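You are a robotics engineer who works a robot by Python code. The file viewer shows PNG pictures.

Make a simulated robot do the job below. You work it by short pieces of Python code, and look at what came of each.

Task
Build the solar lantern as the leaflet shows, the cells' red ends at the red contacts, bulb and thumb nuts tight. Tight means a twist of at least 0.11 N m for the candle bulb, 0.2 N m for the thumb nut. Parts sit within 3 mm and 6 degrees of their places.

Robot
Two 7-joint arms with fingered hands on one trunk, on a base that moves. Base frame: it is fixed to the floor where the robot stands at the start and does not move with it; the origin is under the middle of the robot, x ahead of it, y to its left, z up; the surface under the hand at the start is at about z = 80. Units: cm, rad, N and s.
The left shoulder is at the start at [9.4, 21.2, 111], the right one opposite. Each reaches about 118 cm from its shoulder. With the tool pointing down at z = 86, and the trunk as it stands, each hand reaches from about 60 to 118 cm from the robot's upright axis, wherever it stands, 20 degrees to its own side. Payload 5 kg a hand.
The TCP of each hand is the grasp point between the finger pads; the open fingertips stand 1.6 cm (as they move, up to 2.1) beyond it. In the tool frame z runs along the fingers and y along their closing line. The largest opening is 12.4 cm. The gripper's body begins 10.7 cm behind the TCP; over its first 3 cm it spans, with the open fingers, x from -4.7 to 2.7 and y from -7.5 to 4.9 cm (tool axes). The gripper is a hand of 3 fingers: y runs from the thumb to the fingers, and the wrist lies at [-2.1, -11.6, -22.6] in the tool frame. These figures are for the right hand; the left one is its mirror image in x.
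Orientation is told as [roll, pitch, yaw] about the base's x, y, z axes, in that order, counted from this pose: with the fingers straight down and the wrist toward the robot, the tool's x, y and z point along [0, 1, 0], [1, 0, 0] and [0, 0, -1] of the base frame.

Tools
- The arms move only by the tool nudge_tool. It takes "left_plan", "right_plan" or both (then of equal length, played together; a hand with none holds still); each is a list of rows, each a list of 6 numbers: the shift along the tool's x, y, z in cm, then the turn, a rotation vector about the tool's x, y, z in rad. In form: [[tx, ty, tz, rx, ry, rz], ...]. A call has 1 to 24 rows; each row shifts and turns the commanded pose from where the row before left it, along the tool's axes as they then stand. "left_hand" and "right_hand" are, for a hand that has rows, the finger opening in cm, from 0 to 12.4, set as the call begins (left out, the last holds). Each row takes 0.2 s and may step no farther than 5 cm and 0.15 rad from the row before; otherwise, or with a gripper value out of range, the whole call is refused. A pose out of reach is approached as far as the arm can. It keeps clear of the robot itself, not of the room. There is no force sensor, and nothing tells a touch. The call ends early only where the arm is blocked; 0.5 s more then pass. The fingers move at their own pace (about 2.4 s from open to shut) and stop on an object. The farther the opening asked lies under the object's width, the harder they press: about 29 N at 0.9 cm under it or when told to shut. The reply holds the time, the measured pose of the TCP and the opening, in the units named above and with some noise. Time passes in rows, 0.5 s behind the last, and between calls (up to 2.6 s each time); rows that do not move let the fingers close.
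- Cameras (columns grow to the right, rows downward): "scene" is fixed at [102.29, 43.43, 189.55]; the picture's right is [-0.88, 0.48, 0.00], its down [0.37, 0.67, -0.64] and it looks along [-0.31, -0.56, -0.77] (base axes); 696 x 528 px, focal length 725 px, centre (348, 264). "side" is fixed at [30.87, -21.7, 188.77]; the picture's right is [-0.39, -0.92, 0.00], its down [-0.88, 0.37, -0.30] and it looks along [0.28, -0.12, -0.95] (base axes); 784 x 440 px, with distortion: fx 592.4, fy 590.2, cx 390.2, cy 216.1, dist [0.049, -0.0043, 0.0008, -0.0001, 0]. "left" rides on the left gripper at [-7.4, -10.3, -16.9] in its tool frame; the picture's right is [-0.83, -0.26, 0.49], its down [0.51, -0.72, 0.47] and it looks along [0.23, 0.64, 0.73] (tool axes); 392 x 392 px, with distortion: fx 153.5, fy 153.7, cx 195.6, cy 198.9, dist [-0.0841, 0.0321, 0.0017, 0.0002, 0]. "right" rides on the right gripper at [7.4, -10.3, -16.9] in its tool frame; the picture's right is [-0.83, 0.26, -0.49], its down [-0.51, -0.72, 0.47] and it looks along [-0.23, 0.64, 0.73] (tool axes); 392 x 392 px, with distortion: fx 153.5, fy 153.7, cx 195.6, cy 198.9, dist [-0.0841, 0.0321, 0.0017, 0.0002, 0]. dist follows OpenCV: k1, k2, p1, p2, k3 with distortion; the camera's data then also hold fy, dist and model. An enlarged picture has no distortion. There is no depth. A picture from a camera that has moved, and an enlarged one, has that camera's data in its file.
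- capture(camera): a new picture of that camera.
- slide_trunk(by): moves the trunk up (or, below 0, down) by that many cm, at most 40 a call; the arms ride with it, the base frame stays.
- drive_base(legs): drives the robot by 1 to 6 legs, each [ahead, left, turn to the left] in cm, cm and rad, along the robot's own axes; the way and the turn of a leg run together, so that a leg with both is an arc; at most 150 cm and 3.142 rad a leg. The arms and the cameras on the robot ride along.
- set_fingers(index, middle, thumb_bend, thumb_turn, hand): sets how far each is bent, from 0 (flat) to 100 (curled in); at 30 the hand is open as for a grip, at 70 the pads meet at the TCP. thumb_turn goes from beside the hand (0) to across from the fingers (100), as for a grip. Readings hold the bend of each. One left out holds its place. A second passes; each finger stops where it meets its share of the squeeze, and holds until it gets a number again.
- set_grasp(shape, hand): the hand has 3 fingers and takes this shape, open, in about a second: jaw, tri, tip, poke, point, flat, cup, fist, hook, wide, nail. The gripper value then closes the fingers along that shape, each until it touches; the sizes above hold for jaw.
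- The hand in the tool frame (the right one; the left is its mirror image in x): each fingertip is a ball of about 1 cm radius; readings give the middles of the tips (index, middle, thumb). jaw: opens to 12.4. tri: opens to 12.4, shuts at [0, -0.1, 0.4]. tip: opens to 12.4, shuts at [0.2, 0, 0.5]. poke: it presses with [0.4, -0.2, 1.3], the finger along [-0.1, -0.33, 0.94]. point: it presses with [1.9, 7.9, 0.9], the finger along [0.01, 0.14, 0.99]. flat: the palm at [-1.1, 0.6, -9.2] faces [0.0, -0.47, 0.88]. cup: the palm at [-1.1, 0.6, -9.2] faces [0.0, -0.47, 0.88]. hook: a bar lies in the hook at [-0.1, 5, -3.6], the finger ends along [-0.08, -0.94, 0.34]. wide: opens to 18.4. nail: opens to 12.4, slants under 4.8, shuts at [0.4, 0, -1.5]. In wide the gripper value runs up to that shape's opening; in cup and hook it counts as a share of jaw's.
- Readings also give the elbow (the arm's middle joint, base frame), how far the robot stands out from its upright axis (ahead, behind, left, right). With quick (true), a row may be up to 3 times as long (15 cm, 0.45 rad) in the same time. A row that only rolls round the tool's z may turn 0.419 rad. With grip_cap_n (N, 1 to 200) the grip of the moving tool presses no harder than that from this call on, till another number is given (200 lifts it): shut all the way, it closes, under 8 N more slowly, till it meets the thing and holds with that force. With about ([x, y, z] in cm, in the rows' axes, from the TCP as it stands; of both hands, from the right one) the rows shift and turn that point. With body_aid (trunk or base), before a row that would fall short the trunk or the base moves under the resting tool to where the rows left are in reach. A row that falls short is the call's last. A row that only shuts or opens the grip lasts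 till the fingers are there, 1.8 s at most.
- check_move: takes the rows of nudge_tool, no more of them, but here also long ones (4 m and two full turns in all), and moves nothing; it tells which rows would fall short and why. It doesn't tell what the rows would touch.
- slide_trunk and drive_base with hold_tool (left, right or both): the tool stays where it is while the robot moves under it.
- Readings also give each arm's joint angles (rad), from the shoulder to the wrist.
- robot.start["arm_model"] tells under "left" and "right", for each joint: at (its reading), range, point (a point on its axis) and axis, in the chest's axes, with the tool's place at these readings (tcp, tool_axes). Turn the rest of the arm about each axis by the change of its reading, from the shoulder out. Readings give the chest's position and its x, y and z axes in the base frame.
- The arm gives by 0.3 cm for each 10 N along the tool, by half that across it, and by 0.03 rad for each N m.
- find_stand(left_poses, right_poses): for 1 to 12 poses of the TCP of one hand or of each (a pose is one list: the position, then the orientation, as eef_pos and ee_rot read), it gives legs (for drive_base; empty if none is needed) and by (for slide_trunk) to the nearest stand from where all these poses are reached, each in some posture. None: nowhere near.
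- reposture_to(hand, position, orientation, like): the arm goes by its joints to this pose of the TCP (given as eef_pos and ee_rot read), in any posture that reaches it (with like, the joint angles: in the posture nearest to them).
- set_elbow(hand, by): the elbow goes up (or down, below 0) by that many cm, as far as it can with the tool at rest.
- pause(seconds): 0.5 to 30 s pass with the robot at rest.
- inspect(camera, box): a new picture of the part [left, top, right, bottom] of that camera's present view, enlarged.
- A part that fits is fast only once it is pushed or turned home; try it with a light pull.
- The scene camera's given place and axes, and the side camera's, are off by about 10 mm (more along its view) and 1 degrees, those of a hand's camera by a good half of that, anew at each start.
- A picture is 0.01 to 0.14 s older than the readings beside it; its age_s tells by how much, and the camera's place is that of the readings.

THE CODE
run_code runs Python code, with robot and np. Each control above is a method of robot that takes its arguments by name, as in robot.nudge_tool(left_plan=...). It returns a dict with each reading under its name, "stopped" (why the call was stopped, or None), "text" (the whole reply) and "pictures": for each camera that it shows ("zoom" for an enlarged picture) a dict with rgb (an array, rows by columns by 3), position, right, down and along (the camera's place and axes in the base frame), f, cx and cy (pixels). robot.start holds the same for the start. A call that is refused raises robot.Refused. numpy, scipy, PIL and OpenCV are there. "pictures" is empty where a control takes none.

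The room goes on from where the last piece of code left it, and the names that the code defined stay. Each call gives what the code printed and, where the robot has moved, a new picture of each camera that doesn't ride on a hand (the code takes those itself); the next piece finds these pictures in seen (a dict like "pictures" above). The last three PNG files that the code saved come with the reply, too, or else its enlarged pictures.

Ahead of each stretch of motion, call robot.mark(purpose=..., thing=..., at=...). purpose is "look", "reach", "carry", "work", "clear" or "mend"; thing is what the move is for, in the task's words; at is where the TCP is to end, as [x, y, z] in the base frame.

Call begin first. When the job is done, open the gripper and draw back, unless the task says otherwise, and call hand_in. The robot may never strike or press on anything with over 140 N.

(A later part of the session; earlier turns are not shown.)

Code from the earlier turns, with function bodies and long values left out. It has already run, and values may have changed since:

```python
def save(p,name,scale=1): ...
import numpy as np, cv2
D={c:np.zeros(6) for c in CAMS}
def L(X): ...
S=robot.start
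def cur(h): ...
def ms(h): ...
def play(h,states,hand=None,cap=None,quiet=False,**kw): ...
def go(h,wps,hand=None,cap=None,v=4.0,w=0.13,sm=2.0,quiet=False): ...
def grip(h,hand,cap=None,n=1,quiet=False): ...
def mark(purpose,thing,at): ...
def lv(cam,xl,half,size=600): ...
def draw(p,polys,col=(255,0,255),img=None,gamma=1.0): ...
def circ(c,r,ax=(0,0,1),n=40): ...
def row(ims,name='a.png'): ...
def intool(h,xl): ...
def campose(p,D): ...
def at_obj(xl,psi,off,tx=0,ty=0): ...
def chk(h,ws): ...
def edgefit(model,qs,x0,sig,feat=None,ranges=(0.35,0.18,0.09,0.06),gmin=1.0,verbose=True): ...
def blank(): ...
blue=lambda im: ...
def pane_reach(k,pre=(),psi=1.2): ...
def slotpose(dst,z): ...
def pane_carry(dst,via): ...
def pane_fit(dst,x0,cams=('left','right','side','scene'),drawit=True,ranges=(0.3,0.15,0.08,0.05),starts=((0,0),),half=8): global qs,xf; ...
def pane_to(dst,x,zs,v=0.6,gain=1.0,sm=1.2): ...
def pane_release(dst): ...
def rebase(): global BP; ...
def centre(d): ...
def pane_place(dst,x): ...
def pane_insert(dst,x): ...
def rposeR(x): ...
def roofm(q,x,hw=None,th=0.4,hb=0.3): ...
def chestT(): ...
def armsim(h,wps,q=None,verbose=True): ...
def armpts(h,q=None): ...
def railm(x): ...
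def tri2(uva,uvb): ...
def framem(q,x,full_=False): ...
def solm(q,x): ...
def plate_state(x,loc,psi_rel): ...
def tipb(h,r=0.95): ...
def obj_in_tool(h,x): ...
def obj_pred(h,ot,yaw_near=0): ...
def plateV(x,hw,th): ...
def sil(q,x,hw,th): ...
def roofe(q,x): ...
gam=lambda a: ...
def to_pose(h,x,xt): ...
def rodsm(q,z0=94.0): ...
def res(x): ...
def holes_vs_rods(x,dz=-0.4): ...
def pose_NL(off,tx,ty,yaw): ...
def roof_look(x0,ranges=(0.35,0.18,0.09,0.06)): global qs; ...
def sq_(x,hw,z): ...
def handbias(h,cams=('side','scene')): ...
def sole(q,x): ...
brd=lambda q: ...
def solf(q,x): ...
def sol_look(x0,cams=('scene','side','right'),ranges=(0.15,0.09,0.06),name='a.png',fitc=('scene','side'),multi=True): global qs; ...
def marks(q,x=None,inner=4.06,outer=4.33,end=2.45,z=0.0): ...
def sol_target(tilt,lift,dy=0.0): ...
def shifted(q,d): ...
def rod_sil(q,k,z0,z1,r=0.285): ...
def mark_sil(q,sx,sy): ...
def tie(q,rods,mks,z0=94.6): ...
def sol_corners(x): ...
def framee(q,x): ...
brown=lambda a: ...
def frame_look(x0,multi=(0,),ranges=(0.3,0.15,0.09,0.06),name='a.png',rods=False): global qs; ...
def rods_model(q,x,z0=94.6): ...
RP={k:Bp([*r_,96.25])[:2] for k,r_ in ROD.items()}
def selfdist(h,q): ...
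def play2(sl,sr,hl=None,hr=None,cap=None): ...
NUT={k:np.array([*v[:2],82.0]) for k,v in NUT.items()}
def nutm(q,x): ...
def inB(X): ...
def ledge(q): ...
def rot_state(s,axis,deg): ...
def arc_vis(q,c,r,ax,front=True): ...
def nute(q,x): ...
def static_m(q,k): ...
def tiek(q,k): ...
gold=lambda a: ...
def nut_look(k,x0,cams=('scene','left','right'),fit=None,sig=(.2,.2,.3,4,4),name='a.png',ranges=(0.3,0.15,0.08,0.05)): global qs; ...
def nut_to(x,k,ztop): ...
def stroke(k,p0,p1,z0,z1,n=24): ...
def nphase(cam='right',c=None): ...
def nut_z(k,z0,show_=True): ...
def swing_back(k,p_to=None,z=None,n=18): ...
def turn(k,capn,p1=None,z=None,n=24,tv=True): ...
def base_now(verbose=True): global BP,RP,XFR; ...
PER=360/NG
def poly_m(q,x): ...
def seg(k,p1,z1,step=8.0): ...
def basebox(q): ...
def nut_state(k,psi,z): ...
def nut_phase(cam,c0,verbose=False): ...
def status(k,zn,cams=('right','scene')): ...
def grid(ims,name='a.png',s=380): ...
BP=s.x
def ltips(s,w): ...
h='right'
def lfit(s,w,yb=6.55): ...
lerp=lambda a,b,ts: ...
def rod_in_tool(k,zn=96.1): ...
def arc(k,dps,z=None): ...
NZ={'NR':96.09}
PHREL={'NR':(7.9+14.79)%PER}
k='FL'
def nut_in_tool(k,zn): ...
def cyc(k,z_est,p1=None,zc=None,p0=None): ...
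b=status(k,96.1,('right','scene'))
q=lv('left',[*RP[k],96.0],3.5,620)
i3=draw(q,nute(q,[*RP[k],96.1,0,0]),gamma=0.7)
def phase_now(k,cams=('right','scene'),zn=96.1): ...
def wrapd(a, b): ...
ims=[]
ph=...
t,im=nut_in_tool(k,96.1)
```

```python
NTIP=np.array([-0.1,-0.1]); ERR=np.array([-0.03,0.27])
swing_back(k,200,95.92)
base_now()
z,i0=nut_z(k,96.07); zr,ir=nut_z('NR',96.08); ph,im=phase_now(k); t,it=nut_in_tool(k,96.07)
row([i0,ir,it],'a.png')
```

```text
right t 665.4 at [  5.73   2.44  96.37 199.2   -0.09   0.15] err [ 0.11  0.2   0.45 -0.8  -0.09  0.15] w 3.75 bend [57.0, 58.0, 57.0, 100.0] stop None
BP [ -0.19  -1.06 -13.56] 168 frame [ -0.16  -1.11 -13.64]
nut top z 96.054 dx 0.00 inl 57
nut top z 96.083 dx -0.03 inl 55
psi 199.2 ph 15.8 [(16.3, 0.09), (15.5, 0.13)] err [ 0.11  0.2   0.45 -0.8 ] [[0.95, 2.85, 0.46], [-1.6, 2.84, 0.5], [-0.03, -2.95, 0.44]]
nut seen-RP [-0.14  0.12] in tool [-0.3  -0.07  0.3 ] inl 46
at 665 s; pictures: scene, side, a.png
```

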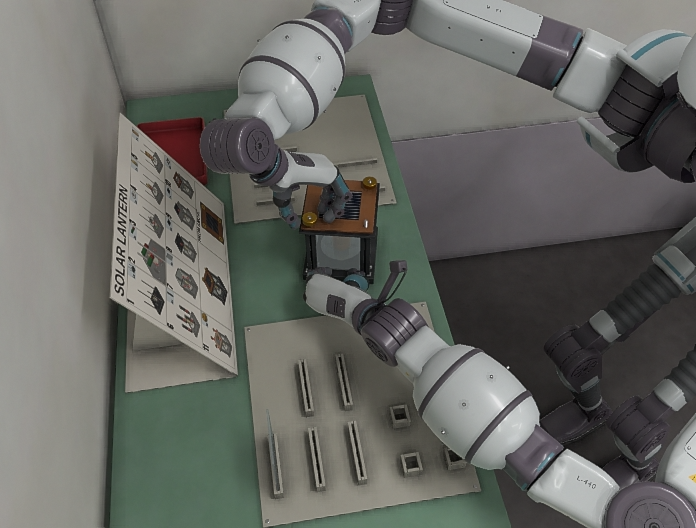

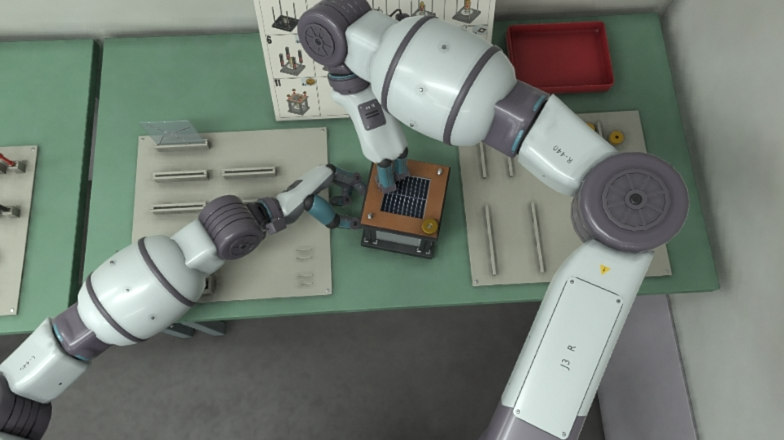

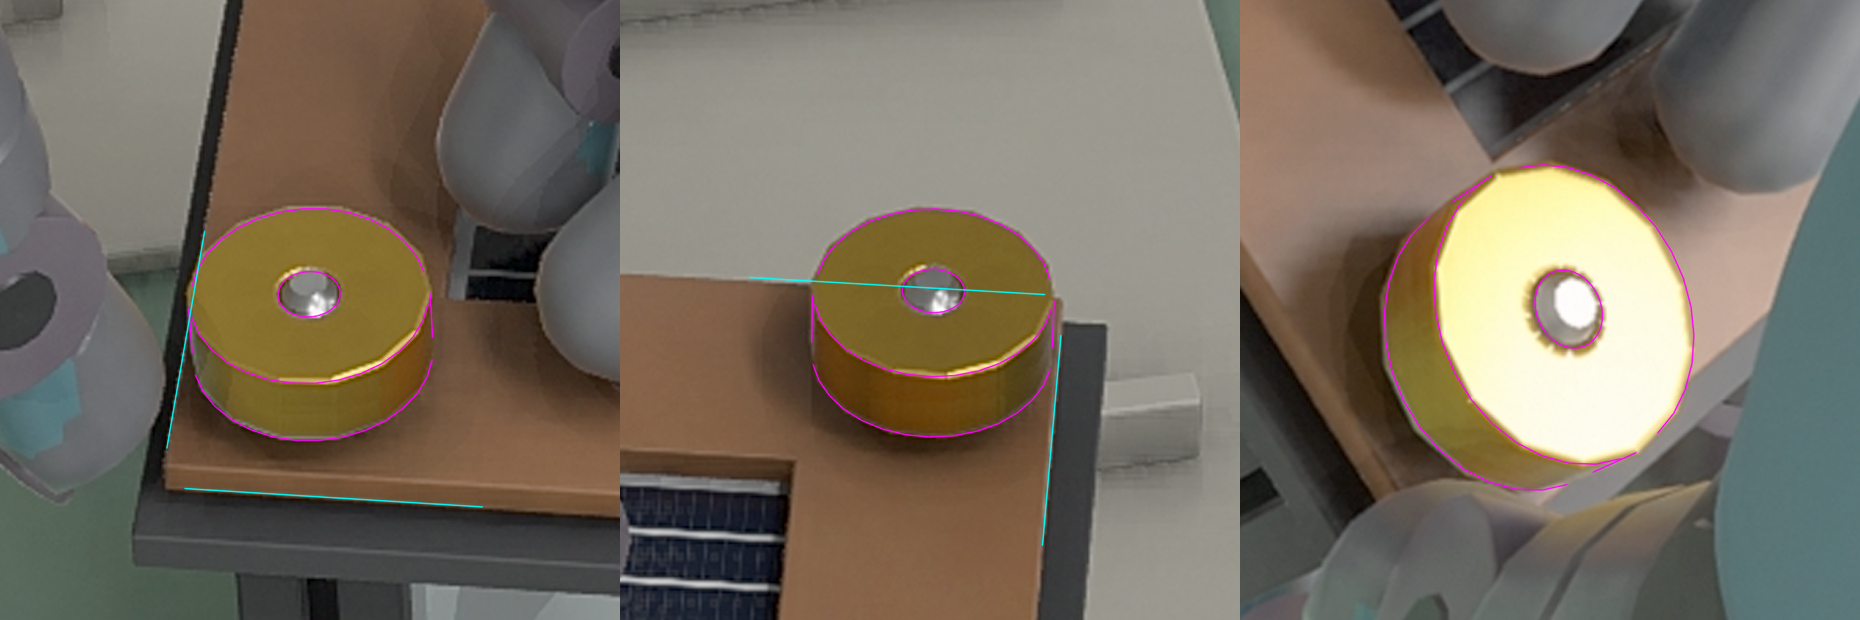

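```python
def recentre(t,want=(-0.13,-0.1),dz=0.0):
    c=cur(h); a=np.radians(c[3]); d=np.array(t[:2])-want
    return c+[*(d[0]*np.array([-np.sin(a),np.cos(a)])+d[1]*np.array([np.cos(a),np.sin(a)])),dz,0,0,0]
s=recentre(t)
play(h,[s],quiet=True,hand=0,cap=18); grip(h,0,cap=18,quiet=True); play(h,[s]*2,quiet=True)
ph,im0=phase_now(k); t,it=nut_in_tool(k,96.06)
row([cv2.resize(im0[1],(620,620)),it],'a.png')
```

```text
psi 199.2 ph 16.5 [(16.3, 0.1), (16.6, 0.14)] err [ 0.15  0.33  0.44 -0.83] [[0.89, 1.37, 0.47], [-1.57, 0.65, 0.3], [-0.14, -1.96, 0.29]]
nut seen-RP [-0.07  0.17] in tool [-0.05 -0.1   0.3 ] inl 33
at 668 s; pictures: scene, side, a.png
```

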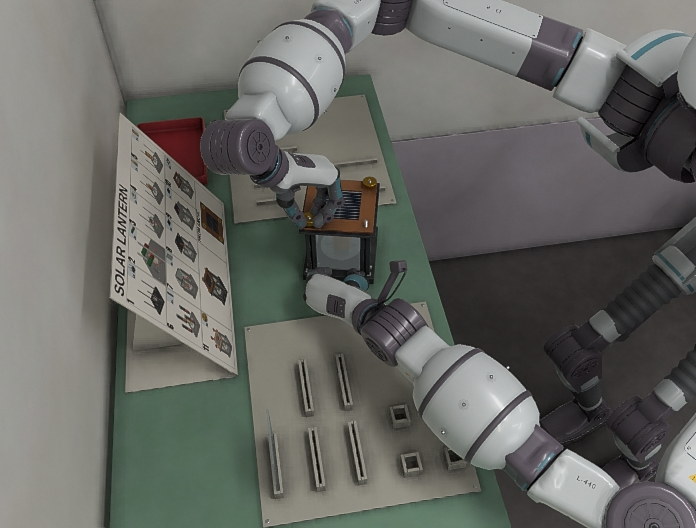

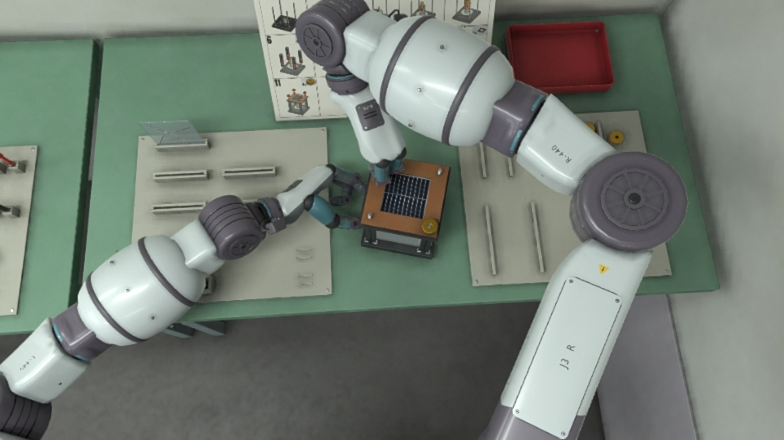

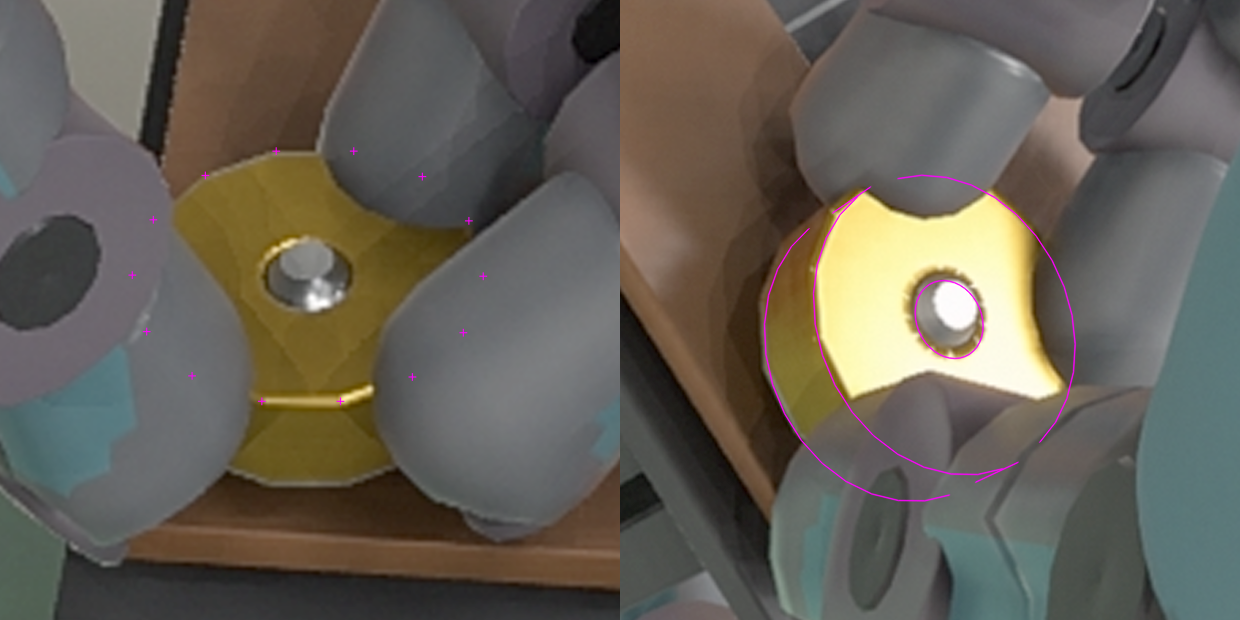

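```python
def tighten(k,ph,nmax=6,cams=('right','scene'),zmax=96.68):
    ims=[]; low=0
    for i in range(nmax):
        play(h,arc(k,[-8,-16]),quiet=True)
        p2,im=phase_now(k,cams,96.06); ims.append(im); d=wrapd(ph,p2); ph=p2; print('   advance %.1f'%d)
        low=low+1 if d<7 else 0
        if low>=2 or ms(h)[2]>zmax or S['right_fingertips'][2][0]<-0.75 or S['right_width']<0.05: break
    grid(ims[-4:],'a.png',s=460); return ph
ph=tighten(k,ph,5); t,it=nut_in_tool(k,96.06); base_now();
```

```text
psi 183.7 ph 16.2 [(15.9, 0.16), (16.4, 0.16)] err [ 0.13  0.21  0.42 -0.28] [[1.02, 1.16, 0.46], [-1.57, 0.65, 0.3], [-0.56, -1.97, 0.37]]
   advance 0.3
psi 167.8 ph 16.5 [(15.9, 0.13), (16.8, 0.18)] err [ 0.16  0.22  0.33 -0.16] [[0.97, 1.08, 0.44], [-1.43, 0.66, 0.4], [-0.69, -1.88, 0.35]]
   advance -0.3
nut seen-RP [-0.09  0.03] in tool [ 0.03 -0.12  0.19] inl 31
BP [ -0.2   -1.07 -13.59] 173 frame [ -0.16  -1.12 -13.67]
at 669 s; pictures: scene, side, a.png
```

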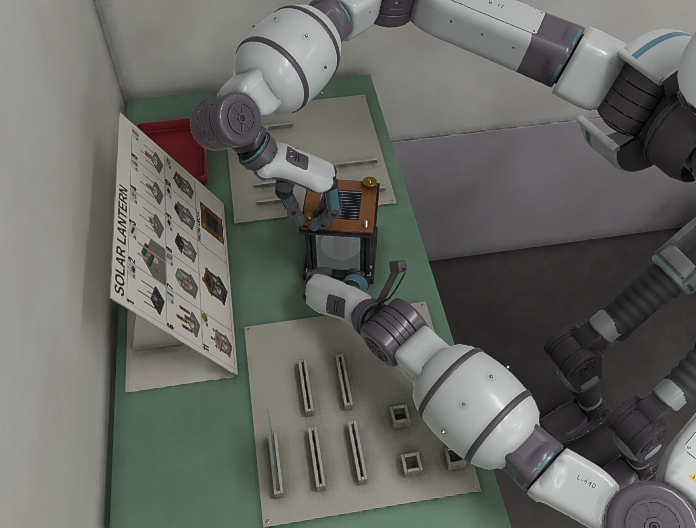

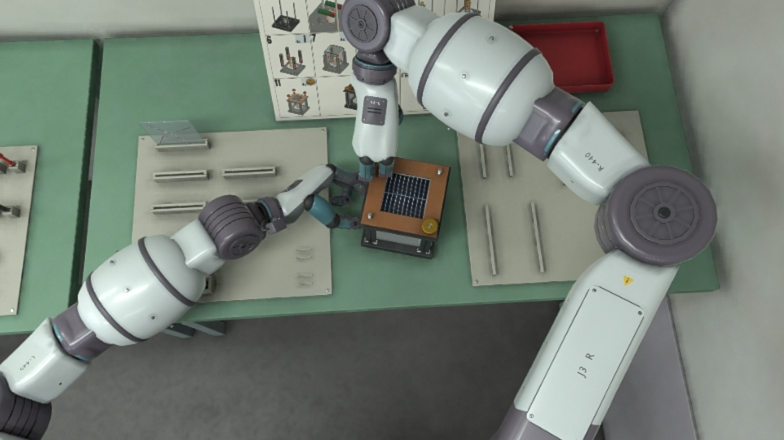

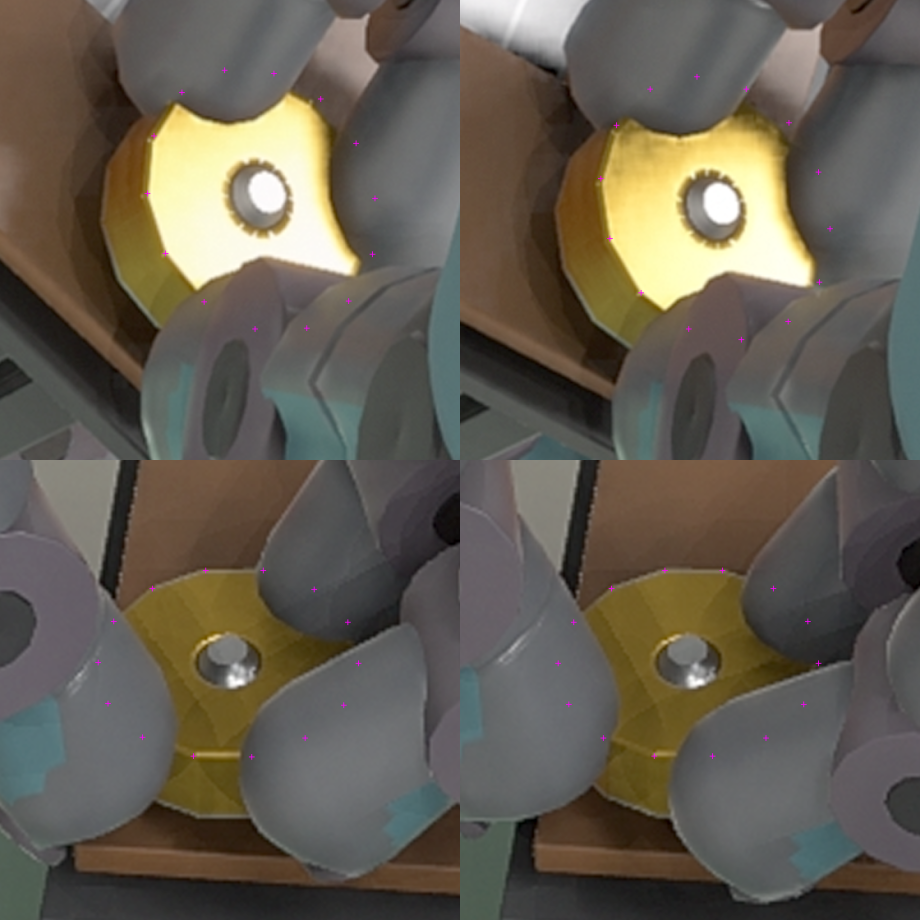

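```python
st=arc(k,[-7,-14,-20]); a_=np.radians(st[-1][3]); tx_=np.array([-np.sin(a_),np.cos(a_),0,0,0,0])
play(h,[s+tx_*u for s,u in zip(st,(0.08,0.16,0.2))],quiet=True)
p2,im=phase_now(k,zn=96.06); print(wrapd(ph,p2)); t,it=nut_in_tool(k,96.06); base_now()
row([cv2.resize(im[0],(620,620)),cv2.resize(im[1],(620,620)),it],'a.png')
```

```text
psi 147.6 ph 13.5 [(20.9, 0.12), (11.6, 0.17)] err [-0.04  0.1   0.39 -0.37] [[0.92, 0.94, 0.4], [-1.6, 0.9, 0.54], [1.05, -1.72, 0.3]]
3.012498009047741
nut seen-RP [-0.29  0.11] in tool [-0.32 -0.07  0.25] inl 16
BP [ -0.21  -1.04 -13.59] 175 frame [ -0.18  -1.11 -13.73]
at 670 s; pictures: scene, side, a.png
```

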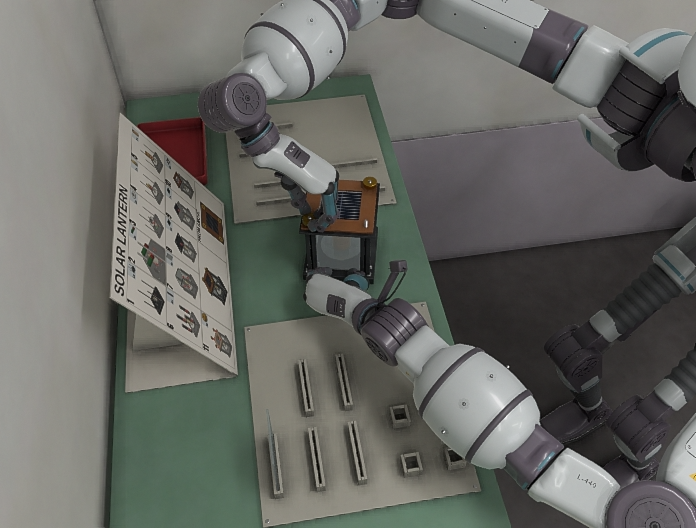

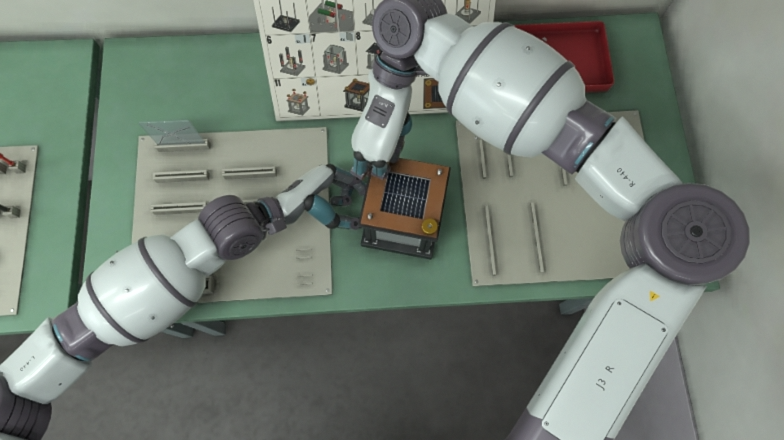

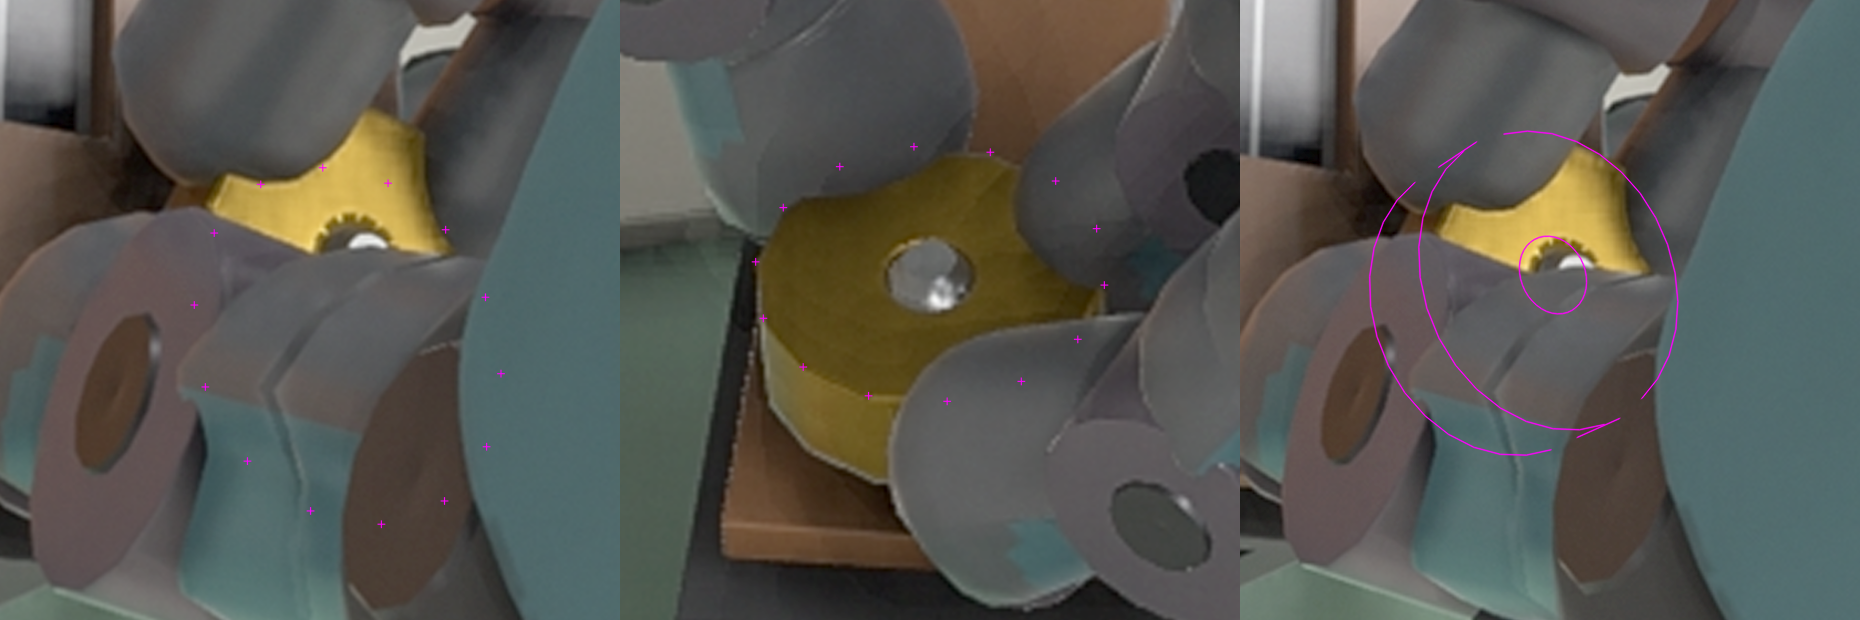

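```python
c=cur(h); mark('clear','thumb nut',c[:3]+[0,-1,3.5])
m0=ms(h)
play(h,[c+[0,0,0.1,0,0,0],c+[0,0,0.2,0,0,0],c+[0,0,0.4,0,0,0],c+[0,0,1.0,0,0,0],c+[0,-0.3,2.0,-4,0,0],c+[0.2,-1.0,3.2,-10,0,0],c+[0.6,-2.5,4.2,-17,0,0],c+[1.0,-4.5,4.8,-24,0,0]],hand=4.4)
DONE=['NR','FL']; NZ['FL']=96.06; base_now()
ims=[]
for kk in DONE:
    print(kk,end=' '); z,i0=nut_z(kk,96.07); r=nut_phase('scene',np.array([*RP[kk],96.07])); print('  phase rel',(r[0]-BP[2])%PER); ims.append(i0)
row(ims,'a.png')
```

```text
right t 672.6 at [  6.24  -1.77 101.14 123.53  -0.08   0.25] err [-0.12  0.33  0.42 -0.47 -0.08  0.25] w 4.4 bend [56.0, 56.0, 56.0, 100.0] stop None
BP [ -0.2   -1.04 -13.48] 254 frame [ -0.16  -1.1  -13.57]
NR nut top z 96.090 dx -0.03 inl 56
  phase rel 22.576748042508093
FL nut top z 96.062 dx 0.00 inl 56
  phase rel 24.540174521995922
at 673 s; pictures: scene, side, a.png
```

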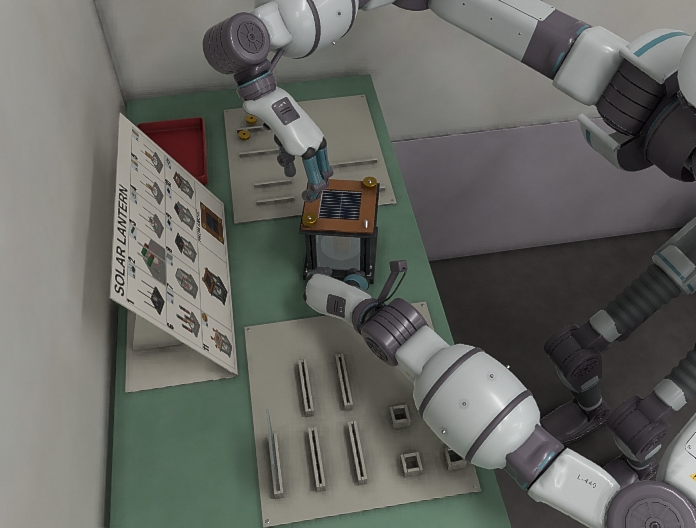

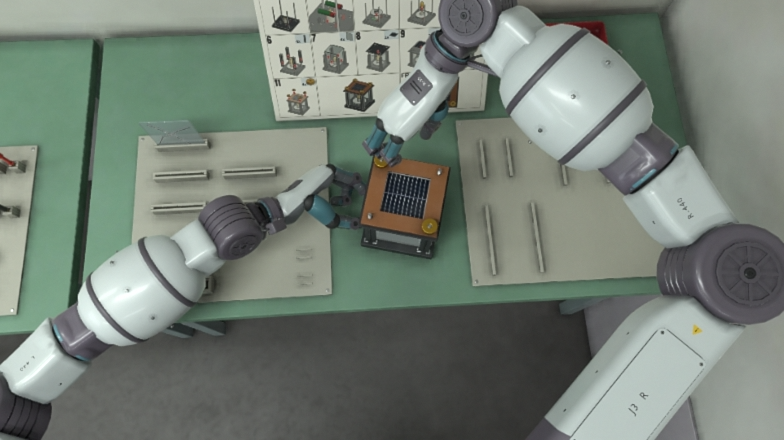

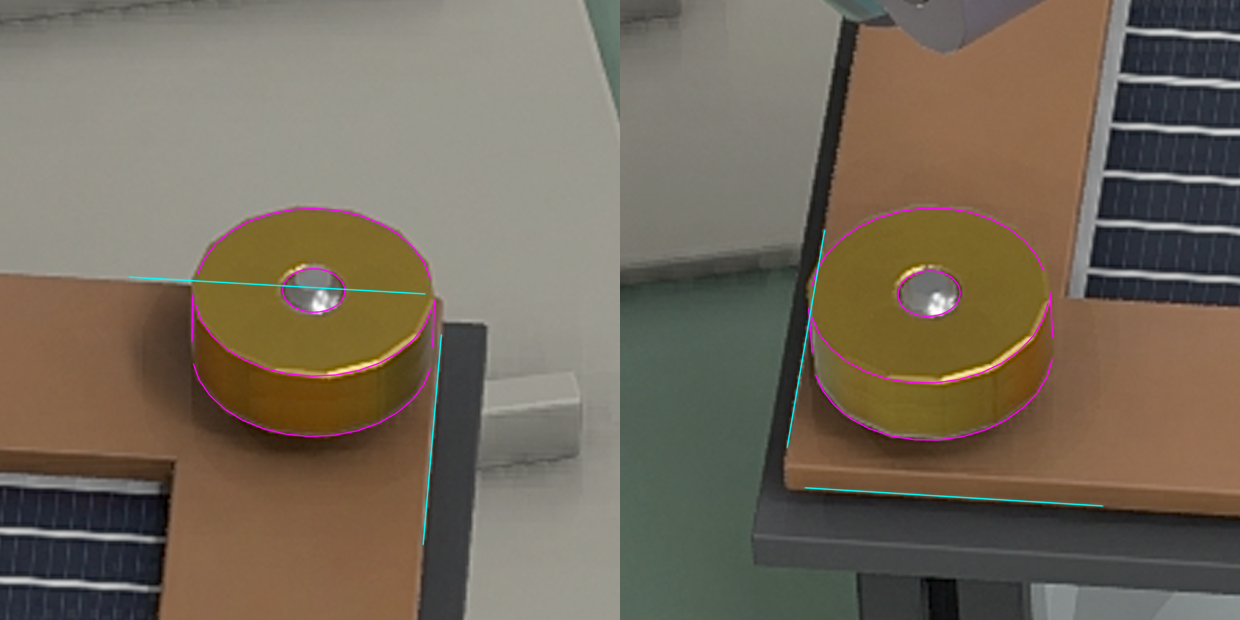

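```python
def avgview(cam,c,half,size,n=4):
    qs_=[lv(cam,c,half,size) for _ in range(n)]; q=dict(qs_[0]); q['rgb']=np.mean([x['rgb'].astype(float) for x in qs_],0).astype(np.uint8); return q
ims=[];QQ={}
for kk in DONE:
    q=avgview('scene',[*RP[kk],96.1],0.75,600); QQ[kk]=q
    ims.append(draw(q,[circ(np.array([*RP[kk],96.25]),0.2)],gamma=1.0))
    cm=L(campose(q,D)[0]); d=cm-[*RP[kk],96.1]; print(kk,np.degrees(np.arcsin(d[2]/np.linalg.norm(d))),np.linalg.norm(d))
ims2=[np.ascontiguousarray(np.clip((QQ[kk]['rgb'].astype(float)-60)*2.2,0,255).astype(np.uint8)) for kk in DONE]
save(np.concatenate([np.concatenate(ims,1),np.concatenate(ims2,1)],0),'a.png')
```

```text
NR 43.966439144025465 134.93276742155993
FL 46.71405333261606 128.68530887533146
at 673 s; pictures: a.png
```

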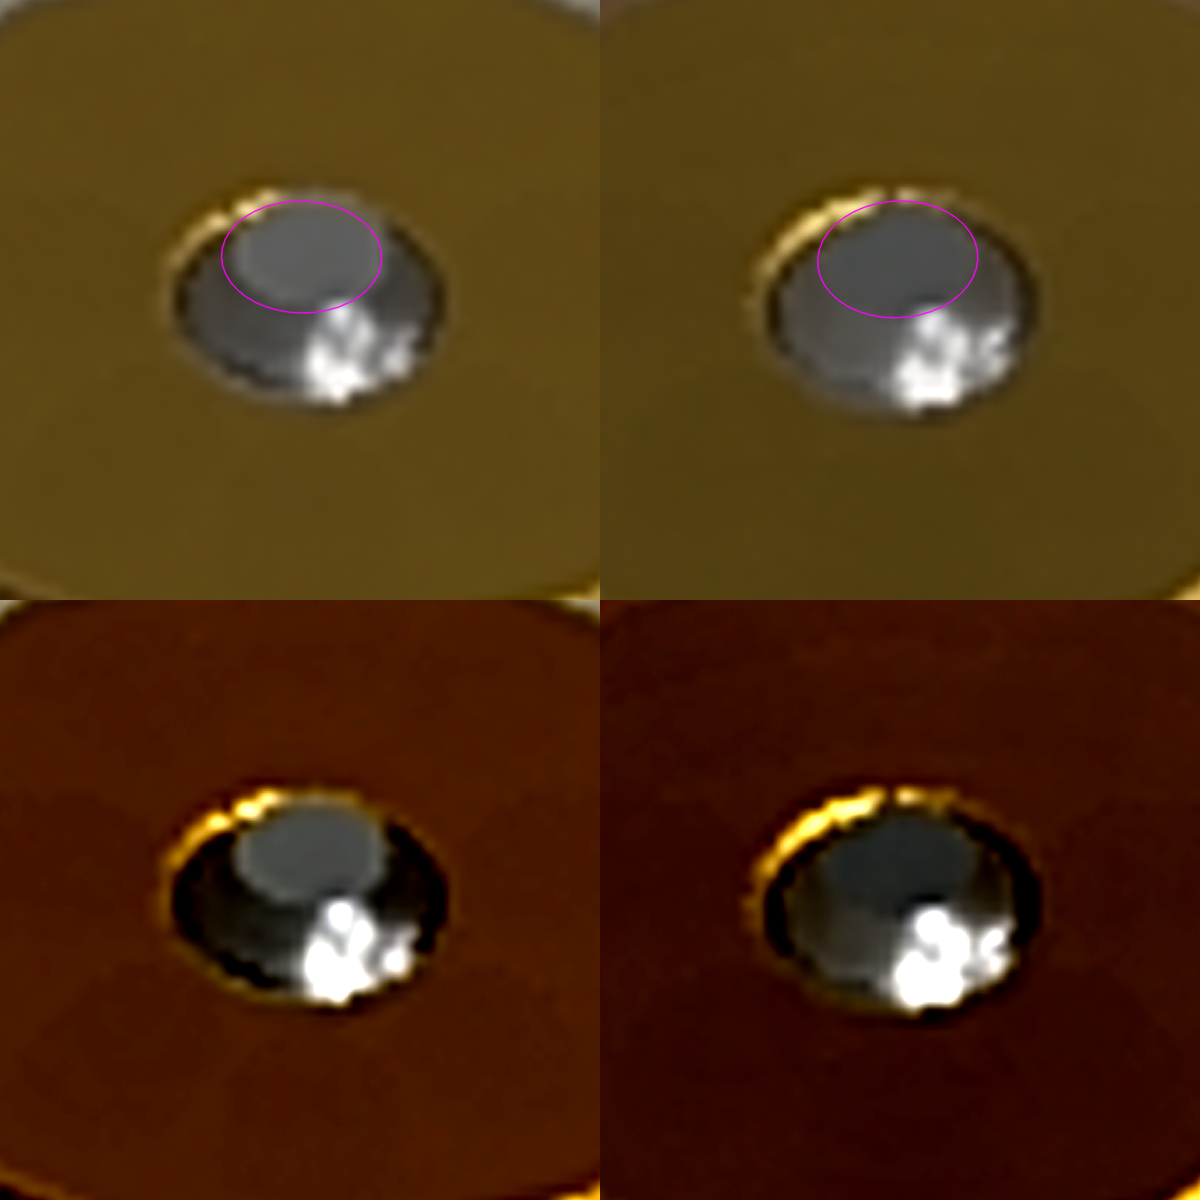

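```python
PHREL['FL']=24.5
n1=NUT['N1']; pk=at_obj([n1[0],n1[1],81.95],8,[-0.25,-0.05,0]); pk[:2]-=np.array([-0.02,0.03])+np.array([-0.05,0.15])
c=cur(h); print(c,pk)
wps=[np.array([9,-10,101,80,0,0]), np.array([13,-24,98,35,0,0]), np.array([pk[0],pk[1]+1.5,89.5,11,0,0]), pk+[0,0,2.3,0,0,0]]
print(chk(h,wps))
r=armsim(h,wps+[pk])
ims=[]
for cam in('scene','side'):
    q=lv(cam,(NUT['N1']+NUT['N2'])/2,8,700); ims.append(draw(q,nutm(q,n1)+nutm(q,NUT['N2']),gamma=0.7))
row(ims,'a.png')
```

```text
[  6.36   -2.104 100.72  124.      0.      0.   ] [ 16.616 -38.532  81.95    8.      0.      0.   ]
every row is in reach
True
[  9. -10. 101.  80.   0.   0.] True q [ 2.68  1.43 -1.87  1.7   2.12 -1.29 -0.8 ] elbow [-28. -44. 115.] wrist [  9. -22. 124.]
[ 13. -24.  98.  35.   0.   0.] True q [ 2.71  1.63 -1.87  1.72  1.68 -1.16 -0.17] elbow [-36. -48. 111.] wrist [  5. -32. 121.]
[ 16.6 -37.   89.5  11.    0.    0. ] True q [ 2.63  1.69 -1.95  1.57  1.48 -1.    0.07] elbow [-38. -49. 109.] wrist [  6. -41. 112.]
[ 16.6 -38.5  84.2   8.    0.    0. ] True q [ 2.59  1.7  -2.01  1.56  1.45 -0.89  0.12] elbow [-38. -49. 109.] wrist [  5. -42. 107.]
[ 16.6 -38.5  82.    8.    0.    0. ] True q [ 2.57  1.69 -2.05  1.55  1.45 -0.84  0.12] elbow [-38. -49. 109.] wrist [  5. -42. 104.]
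at 673 s; pictures: scene, side, a.png
```

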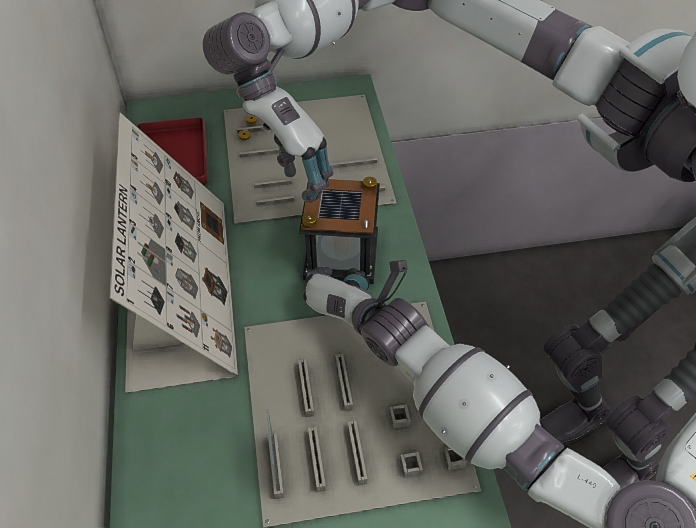

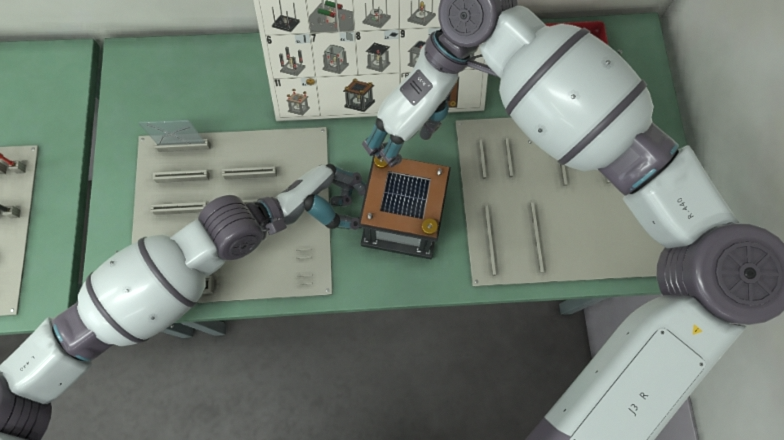

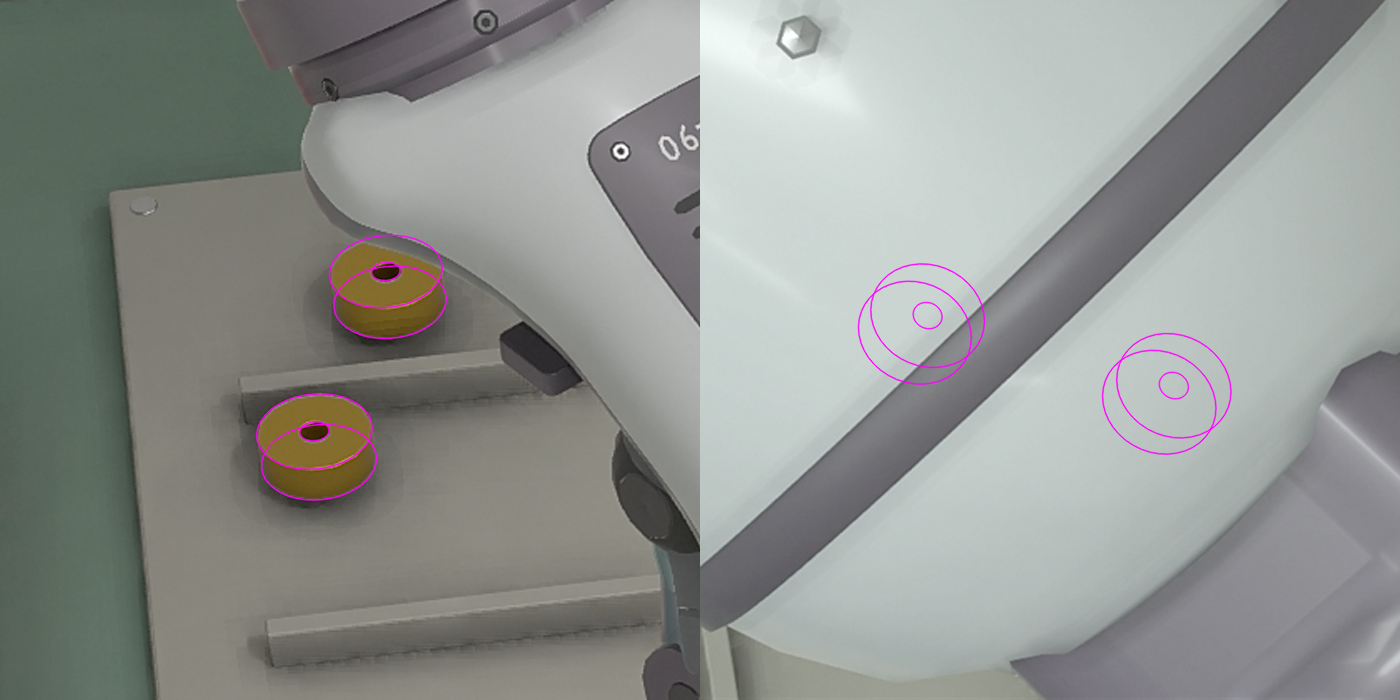

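```python
mark('reach','thumb nut',pk[:3])
go(h,wps,v=3.5,w=0.14); print('elbow',L(np.array(S['right_elbow'])).round(1))
ims=[]
for cam in('right','scene','side'):
    q=lv(cam,n1,4.5,620); ims.append(draw(q,nutm(q,n1)+tipb(h,0.95)(q),gamma=0.7))
row(ims,'a.png')
q=lv('right',n1,3,620); xs=edgefit(lambda q_,x:nute(q_,[x[0],x[1],82.0,0,0]),[q],list(n1[:2]),(.3,.3),feat=gold,ranges=(0.4,0.2,0.1,0.05)); print(intool(h,[*xs,82.0]),intool(h,n1))
```

```text
right t 677.2 at [ 16.3  -38.54  84.81   7.25   0.1    0.23] err [-0.32 -0.01  0.56 -0.75  0.1   0.23] w 4.4 bend [56.0, 56.0, 56.0, 100.0] stop None
elbow [-38.6 -49.1 109.6]
fit [ 16.59 -38.56] inl 53 / 57
[-0.064  0.3    2.807] [-0.098  0.235  2.807]
at 677 s; pictures: scene, side, a.png
```

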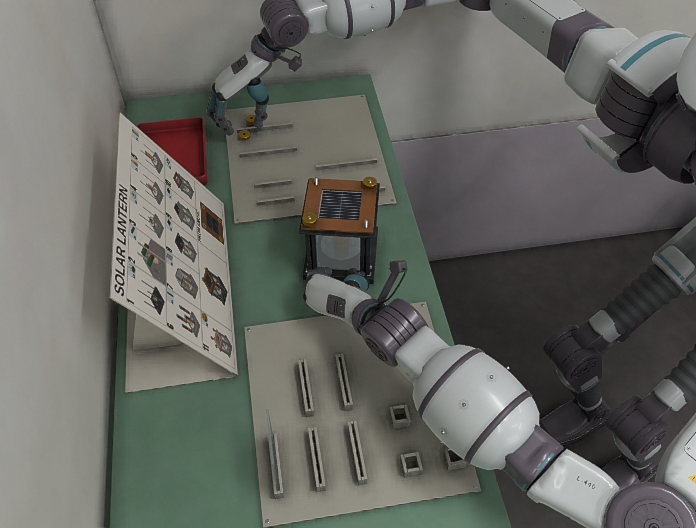

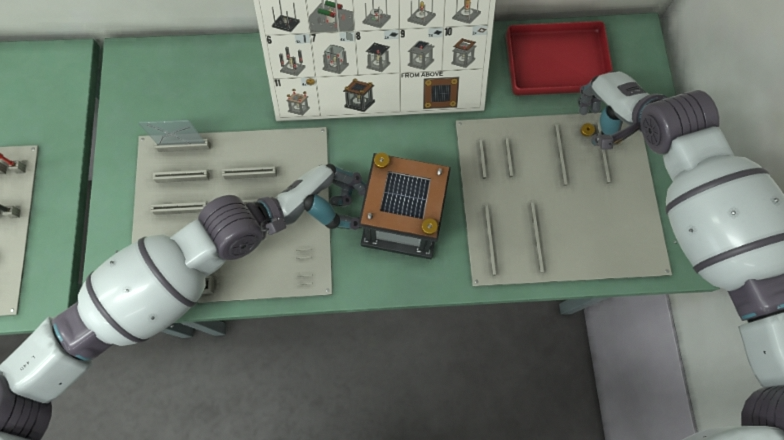

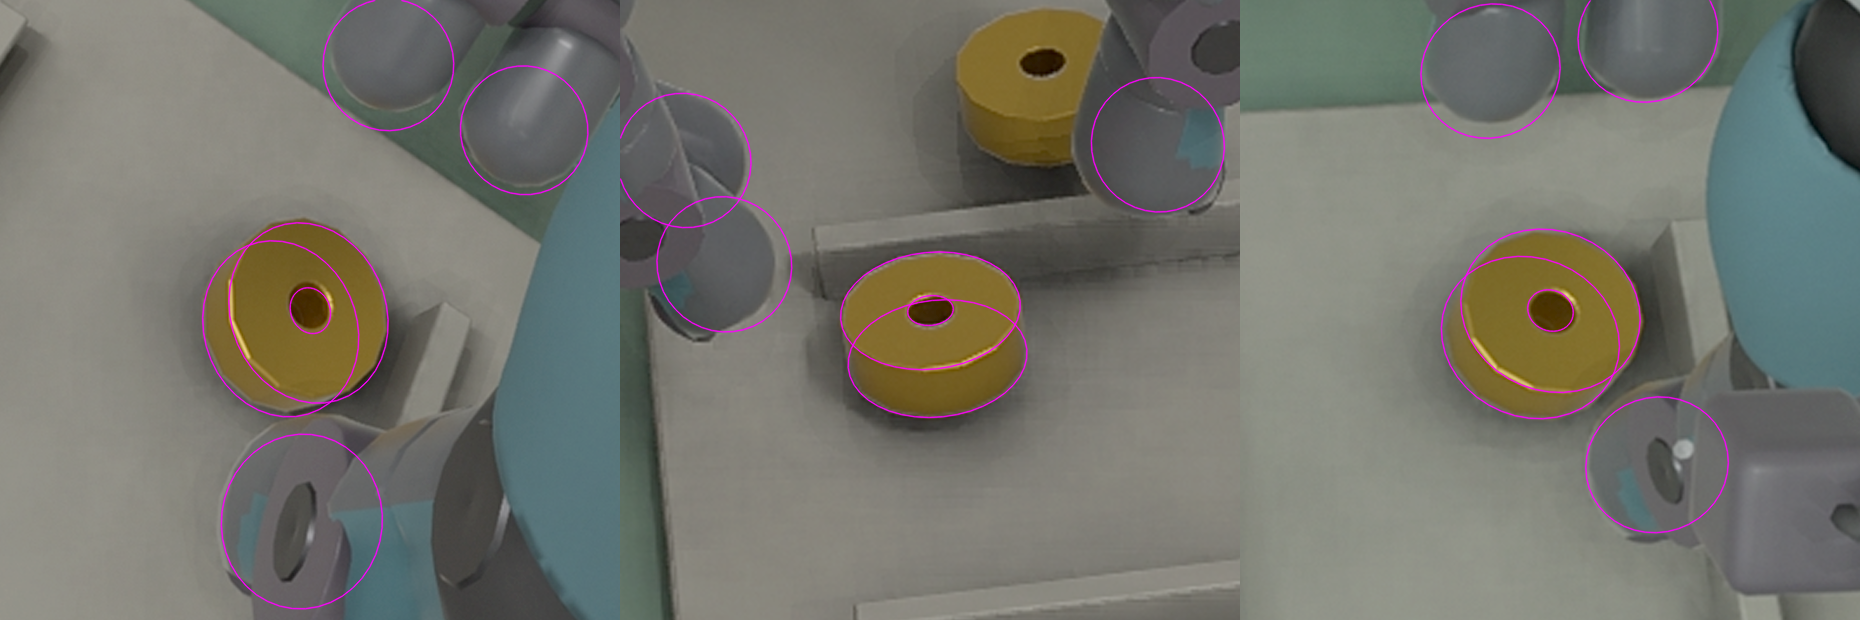

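```python
s=recentre([-0.08,0.27],(-0.25,-0.05),dz=82.2-84.81); c=cur(h)
play(h,[c+(s-c)*np.array([min(1,2*t),min(1,2*t),t,1,1,1]) for t in(0.3,0.62,0.87,1)],hand=3.8)
print(intool(h,n1))
if ms(h)[2]>82.33: play(h,[cur(h)+[0,0,82.2-ms(h)[2],0,0,0]],hand=0,cap=7)
grip(h,0,cap=7); print(S['right_fingertips'])
ims=[]
for cam in('right','scene','side'):
    q=lv(cam,n1,3.5,620); ims.append(draw(q,nutm(q,n1)[:1]+tipb(h,0.95)(q),gamma=0.7))
row(ims,'a.png')
```

```text
right t 678.4 at [ 16.36 -38.37  82.2    7.2    0.05   0.27] err [-0.55 -0.05  0.56 -0.8   0.05  0.27] w 3.83 bend [58.0, 58.0, 58.0, 100.0] stop None
[-0.255  0.141  0.201]
right t 679.3 at [ 16.36 -38.33  82.32   7.24   0.1    0.19] err [-0.55 -0.01  0.68 -0.76  0.1   0.19] w 2.06 bend [63.0, 64.0, 63.0, 100.0] stop None
[[0.93, 1.98, 0.5], [-1.5, 1.93, 0.57], [-0.08, -2.2, 0.38]]
at 679 s; pictures: scene, side, a.png
```

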